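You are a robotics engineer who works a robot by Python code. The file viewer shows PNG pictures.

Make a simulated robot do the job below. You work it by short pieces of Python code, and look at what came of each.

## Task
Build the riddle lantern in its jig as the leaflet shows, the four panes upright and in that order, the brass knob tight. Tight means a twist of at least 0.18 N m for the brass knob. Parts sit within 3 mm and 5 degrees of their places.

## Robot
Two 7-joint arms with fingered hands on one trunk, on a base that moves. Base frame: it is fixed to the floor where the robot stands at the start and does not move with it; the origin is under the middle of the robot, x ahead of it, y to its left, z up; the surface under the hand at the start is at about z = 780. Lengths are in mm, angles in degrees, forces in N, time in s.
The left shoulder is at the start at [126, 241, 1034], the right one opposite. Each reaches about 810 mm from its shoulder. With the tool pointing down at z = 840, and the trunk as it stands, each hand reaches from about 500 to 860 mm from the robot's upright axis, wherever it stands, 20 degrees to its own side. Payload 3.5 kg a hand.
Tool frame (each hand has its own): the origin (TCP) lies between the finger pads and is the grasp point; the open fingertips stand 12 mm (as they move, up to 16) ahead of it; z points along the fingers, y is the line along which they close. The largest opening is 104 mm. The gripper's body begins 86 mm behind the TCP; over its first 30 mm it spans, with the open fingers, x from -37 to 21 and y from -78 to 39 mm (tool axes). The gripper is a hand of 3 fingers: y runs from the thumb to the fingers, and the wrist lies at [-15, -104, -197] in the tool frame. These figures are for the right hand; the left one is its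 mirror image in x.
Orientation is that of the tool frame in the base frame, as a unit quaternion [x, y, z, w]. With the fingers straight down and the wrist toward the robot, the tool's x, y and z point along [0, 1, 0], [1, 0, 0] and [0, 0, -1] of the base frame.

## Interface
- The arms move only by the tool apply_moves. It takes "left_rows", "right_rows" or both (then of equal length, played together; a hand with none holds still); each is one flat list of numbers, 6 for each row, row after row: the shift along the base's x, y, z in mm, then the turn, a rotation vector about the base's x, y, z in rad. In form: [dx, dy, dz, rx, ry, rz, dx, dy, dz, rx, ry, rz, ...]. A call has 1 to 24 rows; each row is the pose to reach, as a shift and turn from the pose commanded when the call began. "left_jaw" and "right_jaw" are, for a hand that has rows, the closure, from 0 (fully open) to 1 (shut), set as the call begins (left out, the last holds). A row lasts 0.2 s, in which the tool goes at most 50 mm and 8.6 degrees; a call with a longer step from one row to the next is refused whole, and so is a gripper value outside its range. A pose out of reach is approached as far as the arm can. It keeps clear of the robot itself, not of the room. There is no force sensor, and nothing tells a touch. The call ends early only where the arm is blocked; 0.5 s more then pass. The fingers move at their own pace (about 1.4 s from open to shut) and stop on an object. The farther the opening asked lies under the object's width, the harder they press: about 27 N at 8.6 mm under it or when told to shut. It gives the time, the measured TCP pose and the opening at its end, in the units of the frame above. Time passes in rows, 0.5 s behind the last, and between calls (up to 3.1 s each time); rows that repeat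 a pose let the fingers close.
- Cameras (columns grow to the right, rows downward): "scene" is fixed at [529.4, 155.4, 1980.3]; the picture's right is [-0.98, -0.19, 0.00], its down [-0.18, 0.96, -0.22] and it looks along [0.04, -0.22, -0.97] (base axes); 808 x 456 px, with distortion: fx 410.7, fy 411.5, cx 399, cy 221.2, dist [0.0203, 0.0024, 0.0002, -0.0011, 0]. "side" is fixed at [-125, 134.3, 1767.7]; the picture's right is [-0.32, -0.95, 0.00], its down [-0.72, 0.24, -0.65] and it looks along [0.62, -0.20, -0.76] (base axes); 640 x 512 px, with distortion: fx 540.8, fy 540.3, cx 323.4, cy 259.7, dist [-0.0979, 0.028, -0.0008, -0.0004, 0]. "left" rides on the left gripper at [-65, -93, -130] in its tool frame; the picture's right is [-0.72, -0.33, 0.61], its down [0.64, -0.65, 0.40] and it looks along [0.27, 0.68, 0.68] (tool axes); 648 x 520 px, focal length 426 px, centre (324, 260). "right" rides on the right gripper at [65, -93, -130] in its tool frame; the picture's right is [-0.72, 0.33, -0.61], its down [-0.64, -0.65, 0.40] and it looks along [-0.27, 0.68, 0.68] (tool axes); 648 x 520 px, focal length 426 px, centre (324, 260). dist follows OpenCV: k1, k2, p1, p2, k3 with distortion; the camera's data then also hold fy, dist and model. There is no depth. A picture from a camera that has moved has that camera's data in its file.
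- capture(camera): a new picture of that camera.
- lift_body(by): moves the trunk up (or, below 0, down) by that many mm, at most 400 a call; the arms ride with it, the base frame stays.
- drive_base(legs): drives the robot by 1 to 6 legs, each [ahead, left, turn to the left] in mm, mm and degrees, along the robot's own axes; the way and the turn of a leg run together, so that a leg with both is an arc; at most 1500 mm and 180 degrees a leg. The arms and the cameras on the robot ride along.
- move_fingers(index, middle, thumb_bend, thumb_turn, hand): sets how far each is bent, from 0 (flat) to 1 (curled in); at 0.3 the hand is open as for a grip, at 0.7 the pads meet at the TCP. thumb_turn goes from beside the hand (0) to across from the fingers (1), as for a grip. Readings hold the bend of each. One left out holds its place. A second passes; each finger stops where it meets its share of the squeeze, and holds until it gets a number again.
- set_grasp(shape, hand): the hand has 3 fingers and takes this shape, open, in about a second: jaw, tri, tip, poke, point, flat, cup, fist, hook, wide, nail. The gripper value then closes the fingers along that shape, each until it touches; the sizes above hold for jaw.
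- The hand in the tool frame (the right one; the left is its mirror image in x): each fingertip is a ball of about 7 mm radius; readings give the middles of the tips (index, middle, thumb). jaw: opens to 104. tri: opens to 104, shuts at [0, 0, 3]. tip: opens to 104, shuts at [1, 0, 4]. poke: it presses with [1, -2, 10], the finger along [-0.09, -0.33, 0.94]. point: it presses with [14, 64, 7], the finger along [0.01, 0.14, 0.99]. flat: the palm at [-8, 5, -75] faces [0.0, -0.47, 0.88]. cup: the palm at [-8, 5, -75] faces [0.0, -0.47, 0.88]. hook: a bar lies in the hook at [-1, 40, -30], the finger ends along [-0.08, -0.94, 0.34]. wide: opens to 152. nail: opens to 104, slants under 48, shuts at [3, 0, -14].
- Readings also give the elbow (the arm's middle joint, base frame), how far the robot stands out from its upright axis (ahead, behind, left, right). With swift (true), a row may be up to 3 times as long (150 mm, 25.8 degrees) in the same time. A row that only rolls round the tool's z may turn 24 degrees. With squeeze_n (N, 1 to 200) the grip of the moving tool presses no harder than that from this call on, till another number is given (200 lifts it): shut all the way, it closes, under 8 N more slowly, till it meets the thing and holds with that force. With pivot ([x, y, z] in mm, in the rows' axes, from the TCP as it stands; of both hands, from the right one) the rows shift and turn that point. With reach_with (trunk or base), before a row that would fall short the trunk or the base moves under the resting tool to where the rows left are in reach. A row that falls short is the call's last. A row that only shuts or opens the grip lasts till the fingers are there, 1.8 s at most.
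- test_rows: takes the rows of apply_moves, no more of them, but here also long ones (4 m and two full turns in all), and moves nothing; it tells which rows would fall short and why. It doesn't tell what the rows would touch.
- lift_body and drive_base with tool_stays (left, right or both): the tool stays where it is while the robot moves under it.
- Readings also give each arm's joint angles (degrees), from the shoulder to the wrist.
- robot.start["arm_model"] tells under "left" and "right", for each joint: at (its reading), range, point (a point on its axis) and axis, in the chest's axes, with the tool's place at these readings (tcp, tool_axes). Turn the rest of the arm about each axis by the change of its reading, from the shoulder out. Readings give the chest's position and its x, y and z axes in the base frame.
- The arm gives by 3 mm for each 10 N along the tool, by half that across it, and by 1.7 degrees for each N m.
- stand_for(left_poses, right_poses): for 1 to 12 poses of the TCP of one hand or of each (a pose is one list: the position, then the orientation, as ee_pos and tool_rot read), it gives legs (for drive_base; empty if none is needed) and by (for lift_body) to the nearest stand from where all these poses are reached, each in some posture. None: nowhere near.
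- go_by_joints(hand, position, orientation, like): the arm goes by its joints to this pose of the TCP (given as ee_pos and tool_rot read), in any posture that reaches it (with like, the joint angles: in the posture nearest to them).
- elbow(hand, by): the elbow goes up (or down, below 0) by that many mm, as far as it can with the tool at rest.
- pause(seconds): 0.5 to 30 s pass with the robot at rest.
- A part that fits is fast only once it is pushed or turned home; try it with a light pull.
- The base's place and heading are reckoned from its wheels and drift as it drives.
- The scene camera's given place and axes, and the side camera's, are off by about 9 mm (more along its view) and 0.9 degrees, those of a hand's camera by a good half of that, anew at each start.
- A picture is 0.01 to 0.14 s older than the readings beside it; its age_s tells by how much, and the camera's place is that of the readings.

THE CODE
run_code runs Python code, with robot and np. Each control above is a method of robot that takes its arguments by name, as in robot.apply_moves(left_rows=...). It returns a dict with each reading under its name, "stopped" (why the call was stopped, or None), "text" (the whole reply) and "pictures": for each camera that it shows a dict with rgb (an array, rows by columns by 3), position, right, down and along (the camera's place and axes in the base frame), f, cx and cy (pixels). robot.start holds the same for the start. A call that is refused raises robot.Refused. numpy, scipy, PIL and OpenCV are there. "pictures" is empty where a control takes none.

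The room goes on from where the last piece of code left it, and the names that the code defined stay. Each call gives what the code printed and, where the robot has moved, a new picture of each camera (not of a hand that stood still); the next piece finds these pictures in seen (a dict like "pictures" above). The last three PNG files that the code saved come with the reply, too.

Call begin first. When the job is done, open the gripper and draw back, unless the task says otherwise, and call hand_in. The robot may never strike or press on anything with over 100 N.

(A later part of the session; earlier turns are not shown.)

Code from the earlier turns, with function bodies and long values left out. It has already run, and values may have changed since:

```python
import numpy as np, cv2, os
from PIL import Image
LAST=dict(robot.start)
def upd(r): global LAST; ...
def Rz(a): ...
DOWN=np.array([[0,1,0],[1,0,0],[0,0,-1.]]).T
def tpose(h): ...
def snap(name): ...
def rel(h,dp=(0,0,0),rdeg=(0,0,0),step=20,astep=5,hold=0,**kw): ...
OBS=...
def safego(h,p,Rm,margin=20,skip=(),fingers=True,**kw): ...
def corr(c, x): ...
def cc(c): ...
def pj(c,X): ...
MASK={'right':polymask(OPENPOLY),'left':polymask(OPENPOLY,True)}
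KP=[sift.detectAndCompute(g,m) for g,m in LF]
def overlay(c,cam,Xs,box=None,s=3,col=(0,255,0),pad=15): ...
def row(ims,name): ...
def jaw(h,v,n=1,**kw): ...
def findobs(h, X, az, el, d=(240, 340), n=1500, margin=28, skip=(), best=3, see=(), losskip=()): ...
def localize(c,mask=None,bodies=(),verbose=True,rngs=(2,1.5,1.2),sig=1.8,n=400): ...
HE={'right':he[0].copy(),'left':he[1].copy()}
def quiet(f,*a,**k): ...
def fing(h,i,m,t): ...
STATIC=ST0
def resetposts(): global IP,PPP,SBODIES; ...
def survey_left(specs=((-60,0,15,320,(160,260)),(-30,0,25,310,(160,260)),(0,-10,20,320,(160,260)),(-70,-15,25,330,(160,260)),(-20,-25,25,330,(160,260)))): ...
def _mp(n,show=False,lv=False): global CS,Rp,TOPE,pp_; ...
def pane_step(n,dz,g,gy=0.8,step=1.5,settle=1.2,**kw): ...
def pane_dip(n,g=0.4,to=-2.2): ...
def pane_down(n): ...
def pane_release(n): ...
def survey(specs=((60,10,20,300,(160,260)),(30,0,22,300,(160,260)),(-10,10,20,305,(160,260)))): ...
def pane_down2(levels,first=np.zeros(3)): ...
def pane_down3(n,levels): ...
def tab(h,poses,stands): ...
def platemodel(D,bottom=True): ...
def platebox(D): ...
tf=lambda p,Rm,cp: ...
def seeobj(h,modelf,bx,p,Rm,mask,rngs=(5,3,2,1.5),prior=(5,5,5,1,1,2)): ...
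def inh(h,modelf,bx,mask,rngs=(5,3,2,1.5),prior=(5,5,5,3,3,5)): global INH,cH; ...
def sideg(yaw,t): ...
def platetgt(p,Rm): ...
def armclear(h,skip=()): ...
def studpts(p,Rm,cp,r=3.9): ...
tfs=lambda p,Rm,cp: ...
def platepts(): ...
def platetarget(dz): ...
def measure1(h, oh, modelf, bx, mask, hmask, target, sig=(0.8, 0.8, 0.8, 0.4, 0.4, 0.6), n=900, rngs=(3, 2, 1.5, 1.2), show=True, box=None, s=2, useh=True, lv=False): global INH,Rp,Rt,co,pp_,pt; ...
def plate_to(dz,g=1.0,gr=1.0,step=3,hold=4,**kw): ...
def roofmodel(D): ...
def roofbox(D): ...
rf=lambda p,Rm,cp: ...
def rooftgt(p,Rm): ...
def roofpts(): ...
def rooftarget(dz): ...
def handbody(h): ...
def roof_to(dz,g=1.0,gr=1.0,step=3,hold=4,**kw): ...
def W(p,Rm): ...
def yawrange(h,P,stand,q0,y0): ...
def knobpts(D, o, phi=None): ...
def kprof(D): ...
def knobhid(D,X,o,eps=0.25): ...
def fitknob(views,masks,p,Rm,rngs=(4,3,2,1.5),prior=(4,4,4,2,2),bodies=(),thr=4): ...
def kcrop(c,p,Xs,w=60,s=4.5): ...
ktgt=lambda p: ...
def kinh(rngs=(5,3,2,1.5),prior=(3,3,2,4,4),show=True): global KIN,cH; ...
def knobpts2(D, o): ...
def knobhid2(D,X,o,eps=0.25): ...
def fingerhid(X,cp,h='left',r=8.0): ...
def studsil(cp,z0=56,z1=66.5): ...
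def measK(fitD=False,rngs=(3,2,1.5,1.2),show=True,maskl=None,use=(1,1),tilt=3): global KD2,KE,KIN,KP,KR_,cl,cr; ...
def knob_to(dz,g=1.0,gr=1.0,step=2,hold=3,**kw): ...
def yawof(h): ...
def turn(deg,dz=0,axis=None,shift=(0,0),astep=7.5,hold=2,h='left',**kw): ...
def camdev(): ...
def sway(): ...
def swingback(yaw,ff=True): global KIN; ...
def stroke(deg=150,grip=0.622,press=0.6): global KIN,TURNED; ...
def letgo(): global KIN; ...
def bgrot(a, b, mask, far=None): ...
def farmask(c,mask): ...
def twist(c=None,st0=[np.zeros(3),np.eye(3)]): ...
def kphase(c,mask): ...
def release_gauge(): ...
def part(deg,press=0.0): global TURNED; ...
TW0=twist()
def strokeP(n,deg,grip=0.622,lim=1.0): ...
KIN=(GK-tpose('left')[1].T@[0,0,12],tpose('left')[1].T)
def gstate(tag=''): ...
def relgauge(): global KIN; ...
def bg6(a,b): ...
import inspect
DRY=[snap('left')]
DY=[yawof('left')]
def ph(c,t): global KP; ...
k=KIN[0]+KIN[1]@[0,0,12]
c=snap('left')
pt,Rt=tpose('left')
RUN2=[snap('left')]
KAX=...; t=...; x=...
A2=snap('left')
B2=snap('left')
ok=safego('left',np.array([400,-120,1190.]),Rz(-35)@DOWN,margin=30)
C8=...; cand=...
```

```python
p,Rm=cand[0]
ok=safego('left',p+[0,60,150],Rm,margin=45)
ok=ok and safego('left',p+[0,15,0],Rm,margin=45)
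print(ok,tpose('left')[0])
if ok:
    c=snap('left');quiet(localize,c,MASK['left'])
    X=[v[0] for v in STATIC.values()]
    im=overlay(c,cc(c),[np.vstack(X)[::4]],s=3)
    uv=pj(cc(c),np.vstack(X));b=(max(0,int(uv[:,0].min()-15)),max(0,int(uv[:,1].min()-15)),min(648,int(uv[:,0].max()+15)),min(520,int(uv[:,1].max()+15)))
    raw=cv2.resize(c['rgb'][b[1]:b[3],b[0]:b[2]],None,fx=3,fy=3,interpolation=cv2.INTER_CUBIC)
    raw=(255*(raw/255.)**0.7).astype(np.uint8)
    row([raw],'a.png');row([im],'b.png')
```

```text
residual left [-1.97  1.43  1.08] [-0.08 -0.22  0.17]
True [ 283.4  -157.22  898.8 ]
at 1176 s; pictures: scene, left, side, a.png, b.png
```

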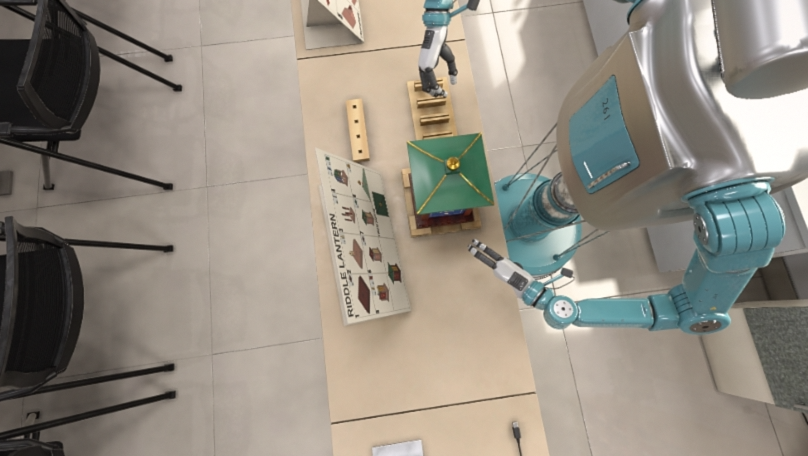

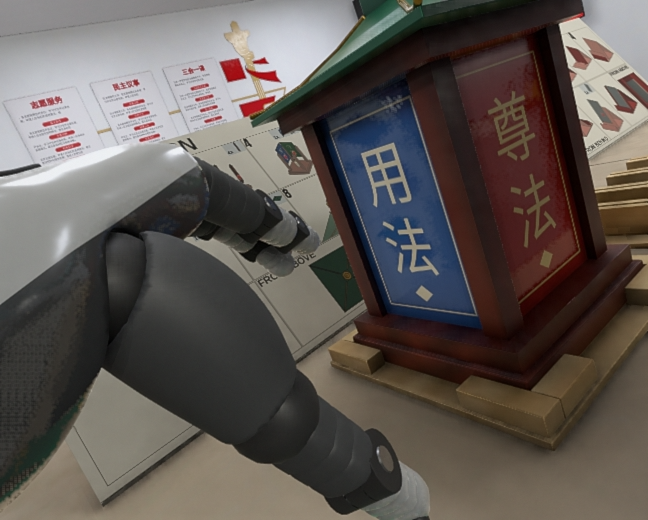

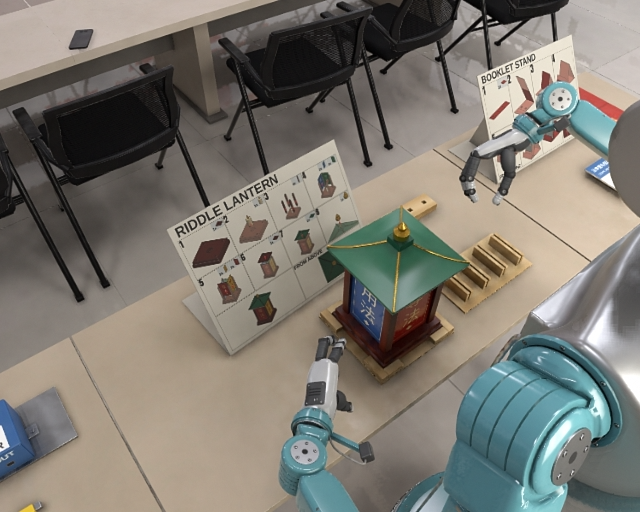

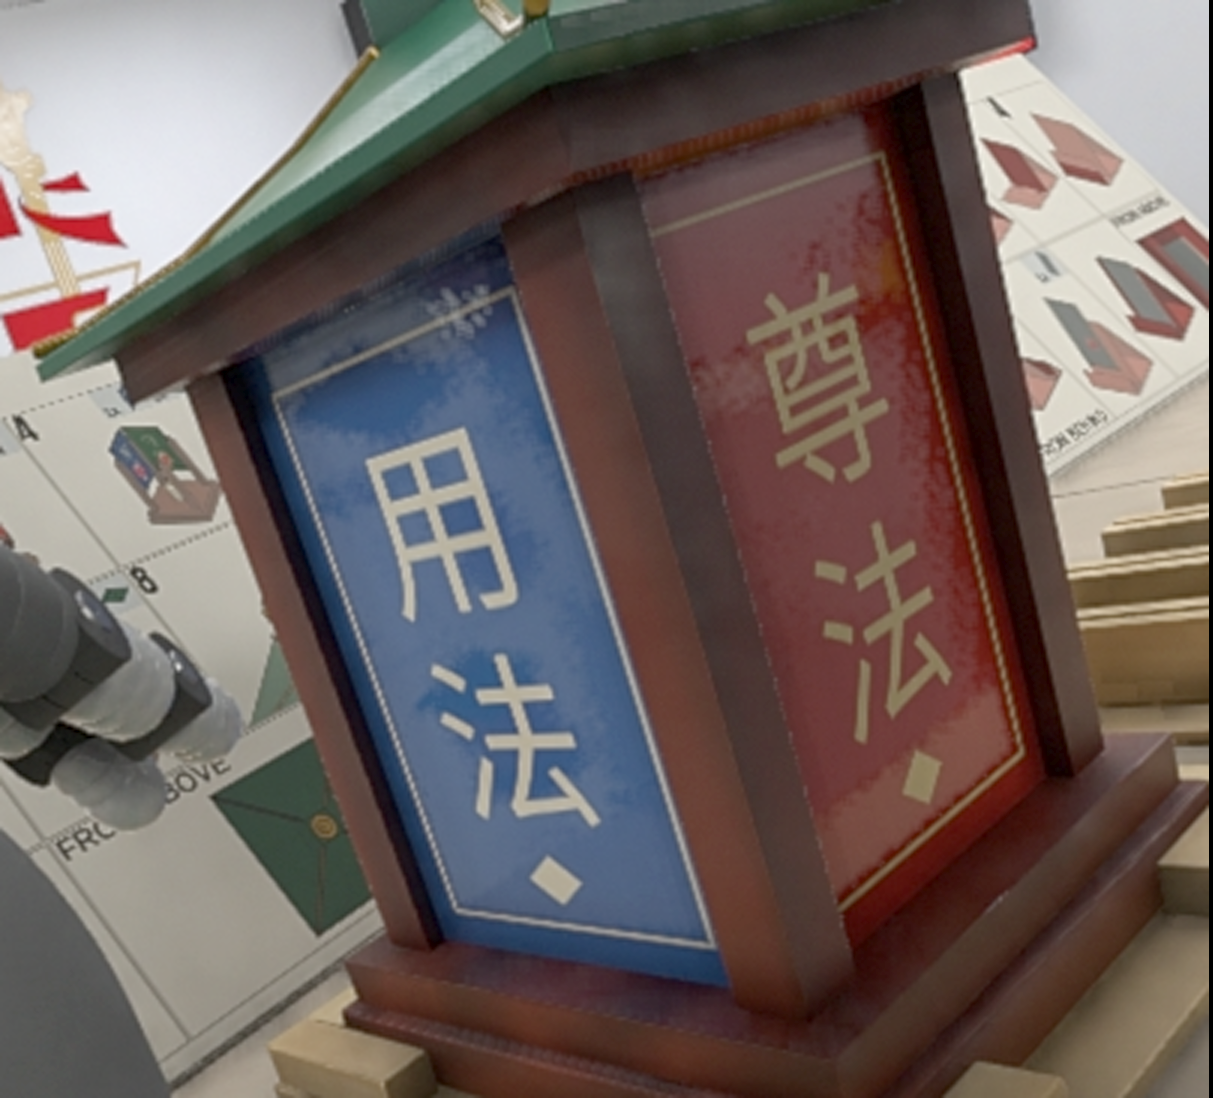

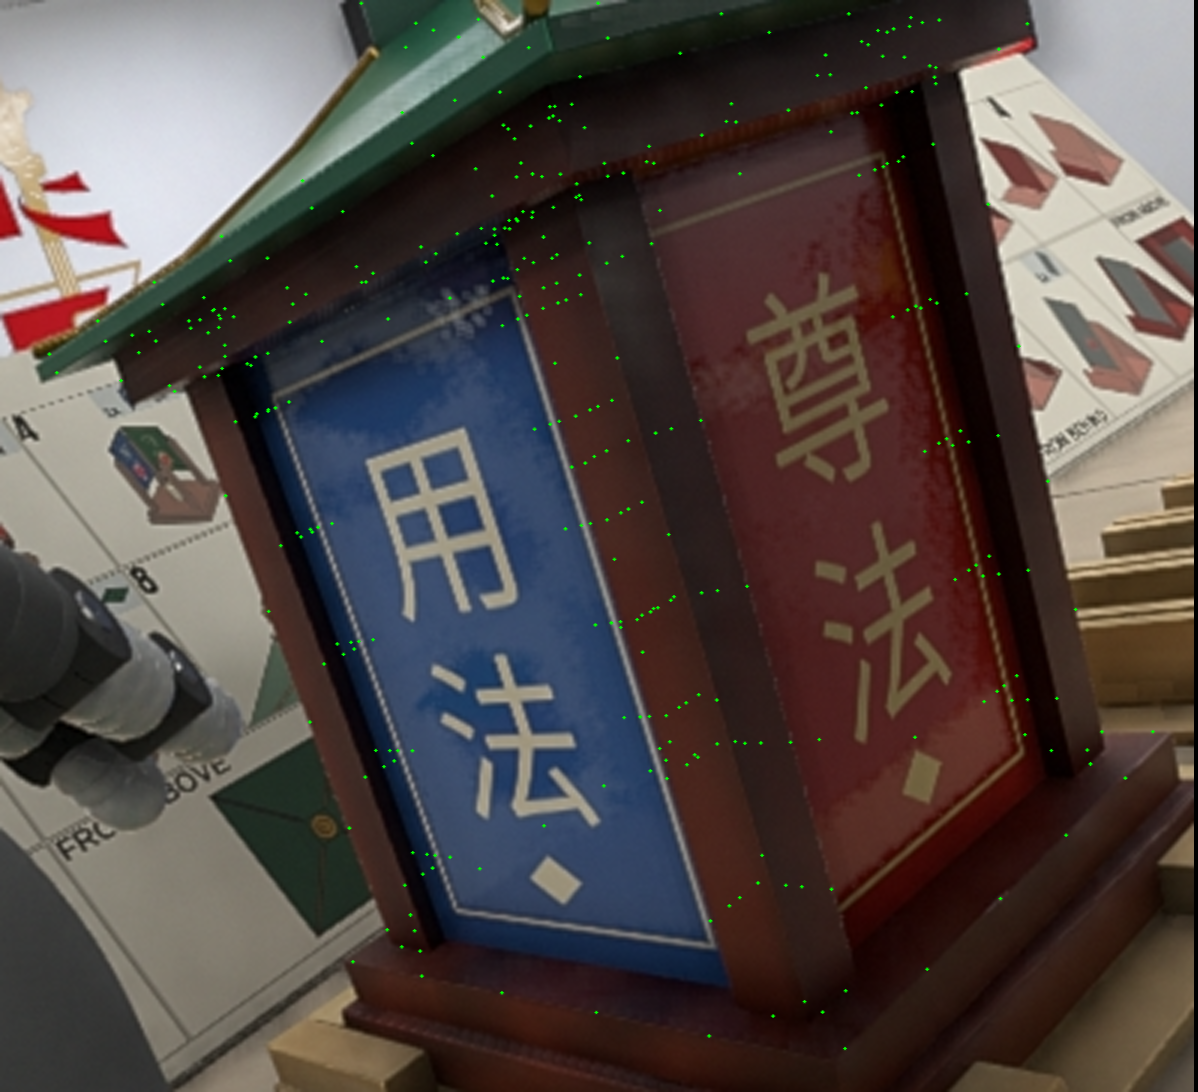

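```python
p,Rm=cand[0]
ok=safego('left',p+[0,90,150],Rm,margin=45)
ok=ok and safego('left',np.array([400,-12,1150.]),Rz(-10)@DOWN,margin=45)
print(ok,tpose('left')[0],armclear('left'))
SK=('lantern','jig','candle','plate','roofin','roofin2','ip0','ip1','ip2','ip3','in_blue','in_red','in_green','in_yellow')
cand2=findobs('right',(434,-351,900),(-78,-55),(10,40),d=(300,440),n=3000,margin=45,best=4,see=[(434,-351+b*60,z) for b in (-1,1) for z in (822,980)],losskip=SK)
```

```text
residual left [ 1.29 -2.1  -1.3 ] [-0.18  0.3  -0.16]
True [ 398.71   -9.9  1151.3 ] (324, 'signs')
576 candidates
at 1180 s; pictures: scene, left, side
```

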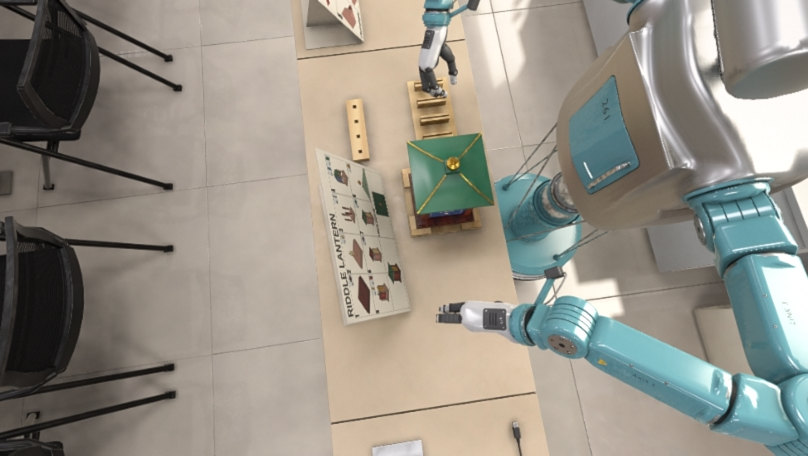

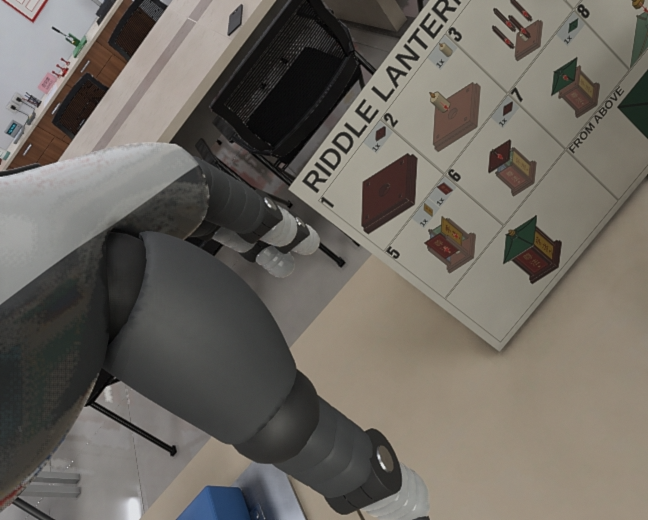

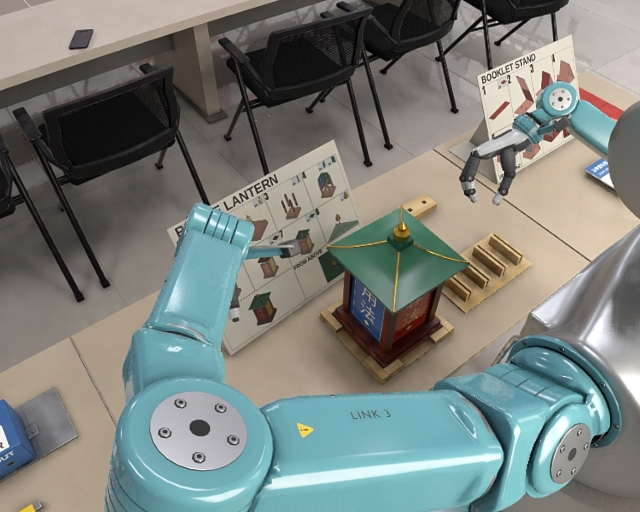

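```python
cand2=findobs('right',(434,-351,890),(-80,-62),(32,52),d=(340,480),n=2500,margin=45,best=4,see=[(434,-351+b*60,z) for b in (-1,1) for z in (822,980)],losskip=SK)
```

```text
obs [ 559.53 -467.21 1035.54] cam [ 489.36 -584.16 1141.23] cl 63.4 marg 20 rpy [-12.89  -3.87 101.66] (np.float64(14.3), 'roofin') every row is in reach right fingertips at the last pose, as now bent (base frame): [[667.0, -249.0, 
1618 candidates
at 1180 s; pictures: scene, side
```

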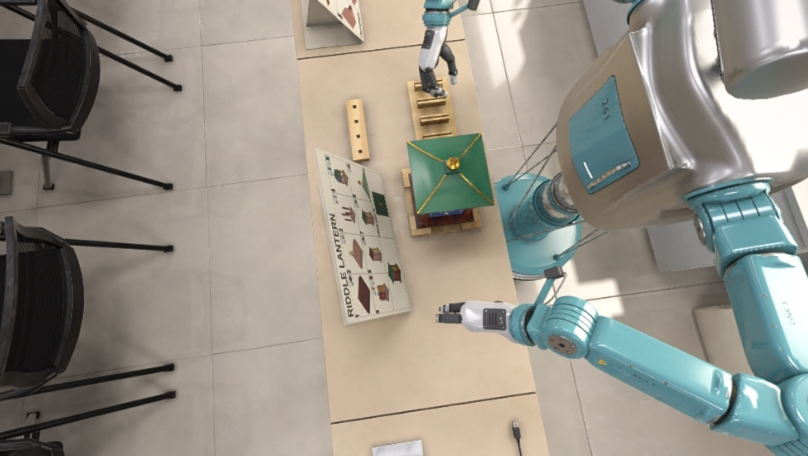

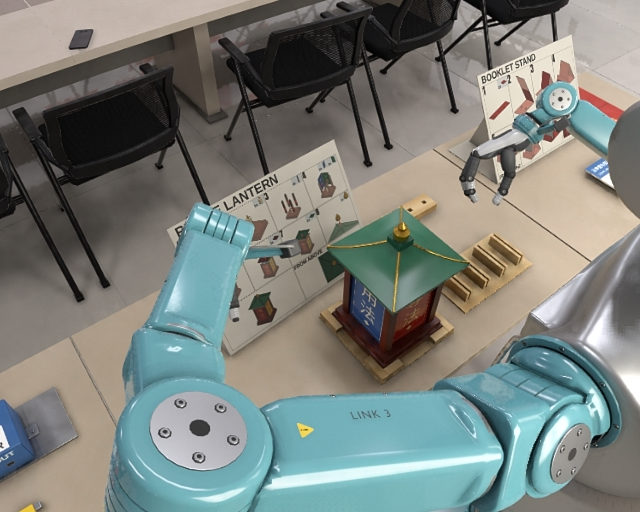

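```python
ok=safego('right',np.array([414,-680,1200.]),Rz(55)@DOWN,margin=40)
print(ok,tpose('right')[0],armclear('right'))
if ok:
    quiet(jaw,'right',0,n=3)
    p,Rm=cand2[0]
    ok=safego('right',p+[20,-90,130],Rm,margin=60)
    print(ok,tpose('right')[0],armclear('right'))
    ok=ok and safego('right',p+[25,-80,20],Rm,margin=60)
    print(ok,tpose('right')[0],armclear('right'))
    c=snap('right');uv=pj(corr(c,HE['right']),np.array(C8+[(374,-351,1099)]));b=(max(0,int(uv[:,0].min()-30)),max(0,int(uv[:,1].min()-20)),min(648,int(uv[:,0].max()+30)),min(520,int(uv[:,1].max()+30)))
    raw=cv2.resize(c['rgb'][b[1]:b[3],b[0]:b[2]],None,fx=4,fy=4,interpolation=cv2.INTER_CUBIC)
    row([(255*(raw/255.)**0.7).astype(np.uint8)],'a.png')
```

```text
True [ 413.1  -680.41 1201.8 ] (355, 'booklet')
unreachable [ 579.53 -557.21 1165.54] right hand would fall short: row 8 (row 8: the arm is stretched; short by 25.0 mm and 6.0 degrees; no clear posture reaches the last pose from here; it does with the base 100.0 mm ahead and 0.0 to the left; it does with the tool turned by [15.0, -26.0, -2.0] degrees about the base axes; with reach_w
False [ 412.02 -680.79 1200.7 ] (354, 'booklet')
False [ 412.02 -680.79 1200.7 ] (354, 'booklet')
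at 1188 s; pictures: scene, right, side, a.png
```

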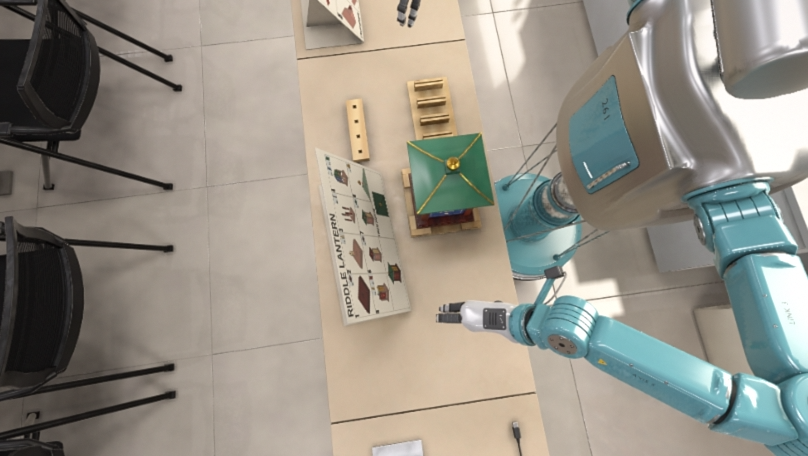

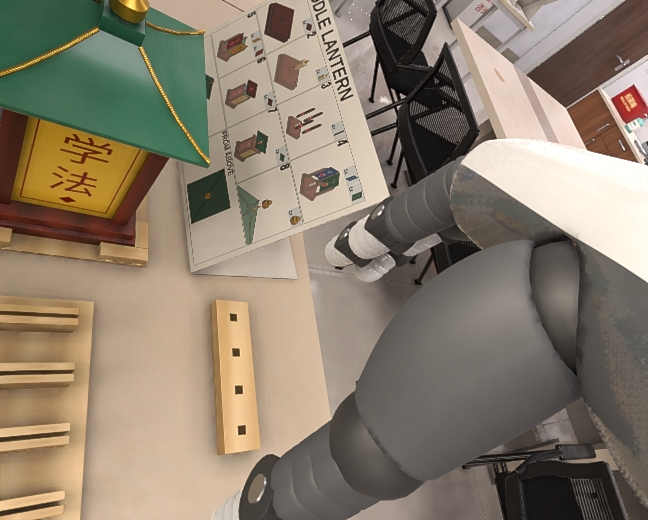

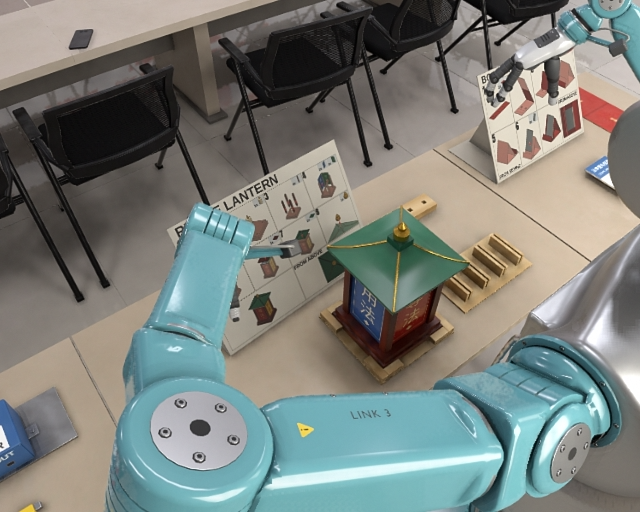

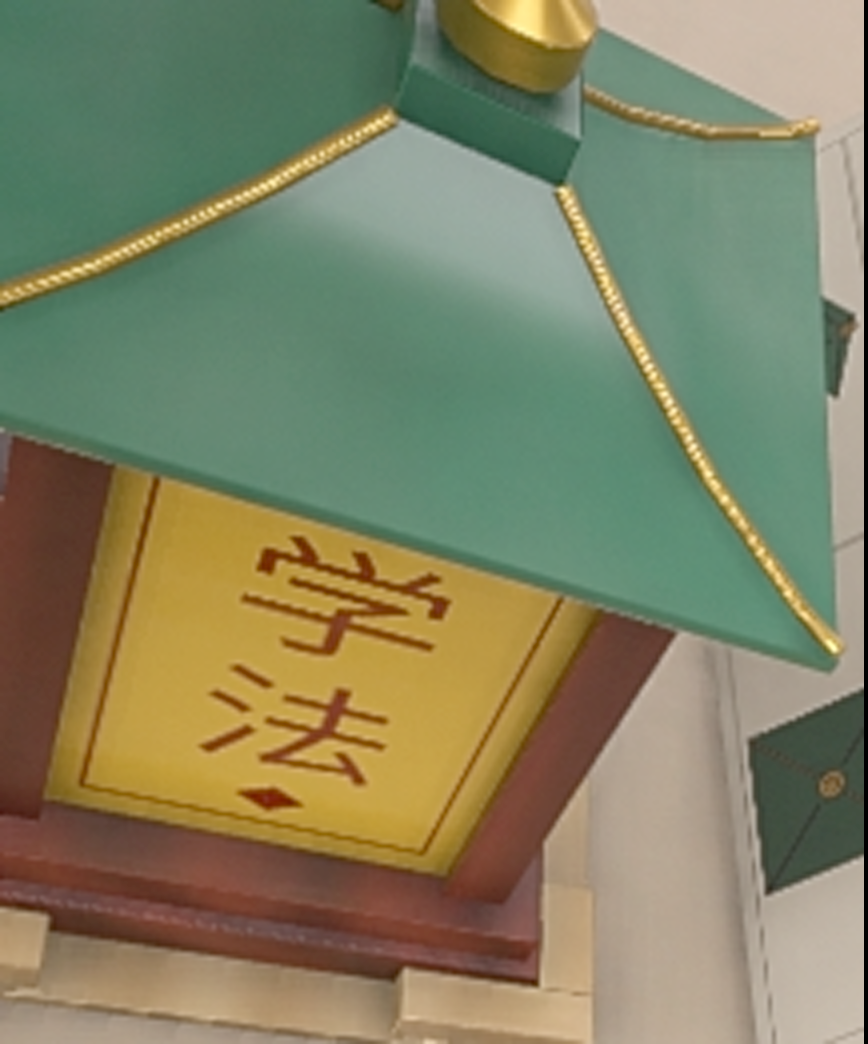

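Request:
hand_in()

```text
Handed in.
```

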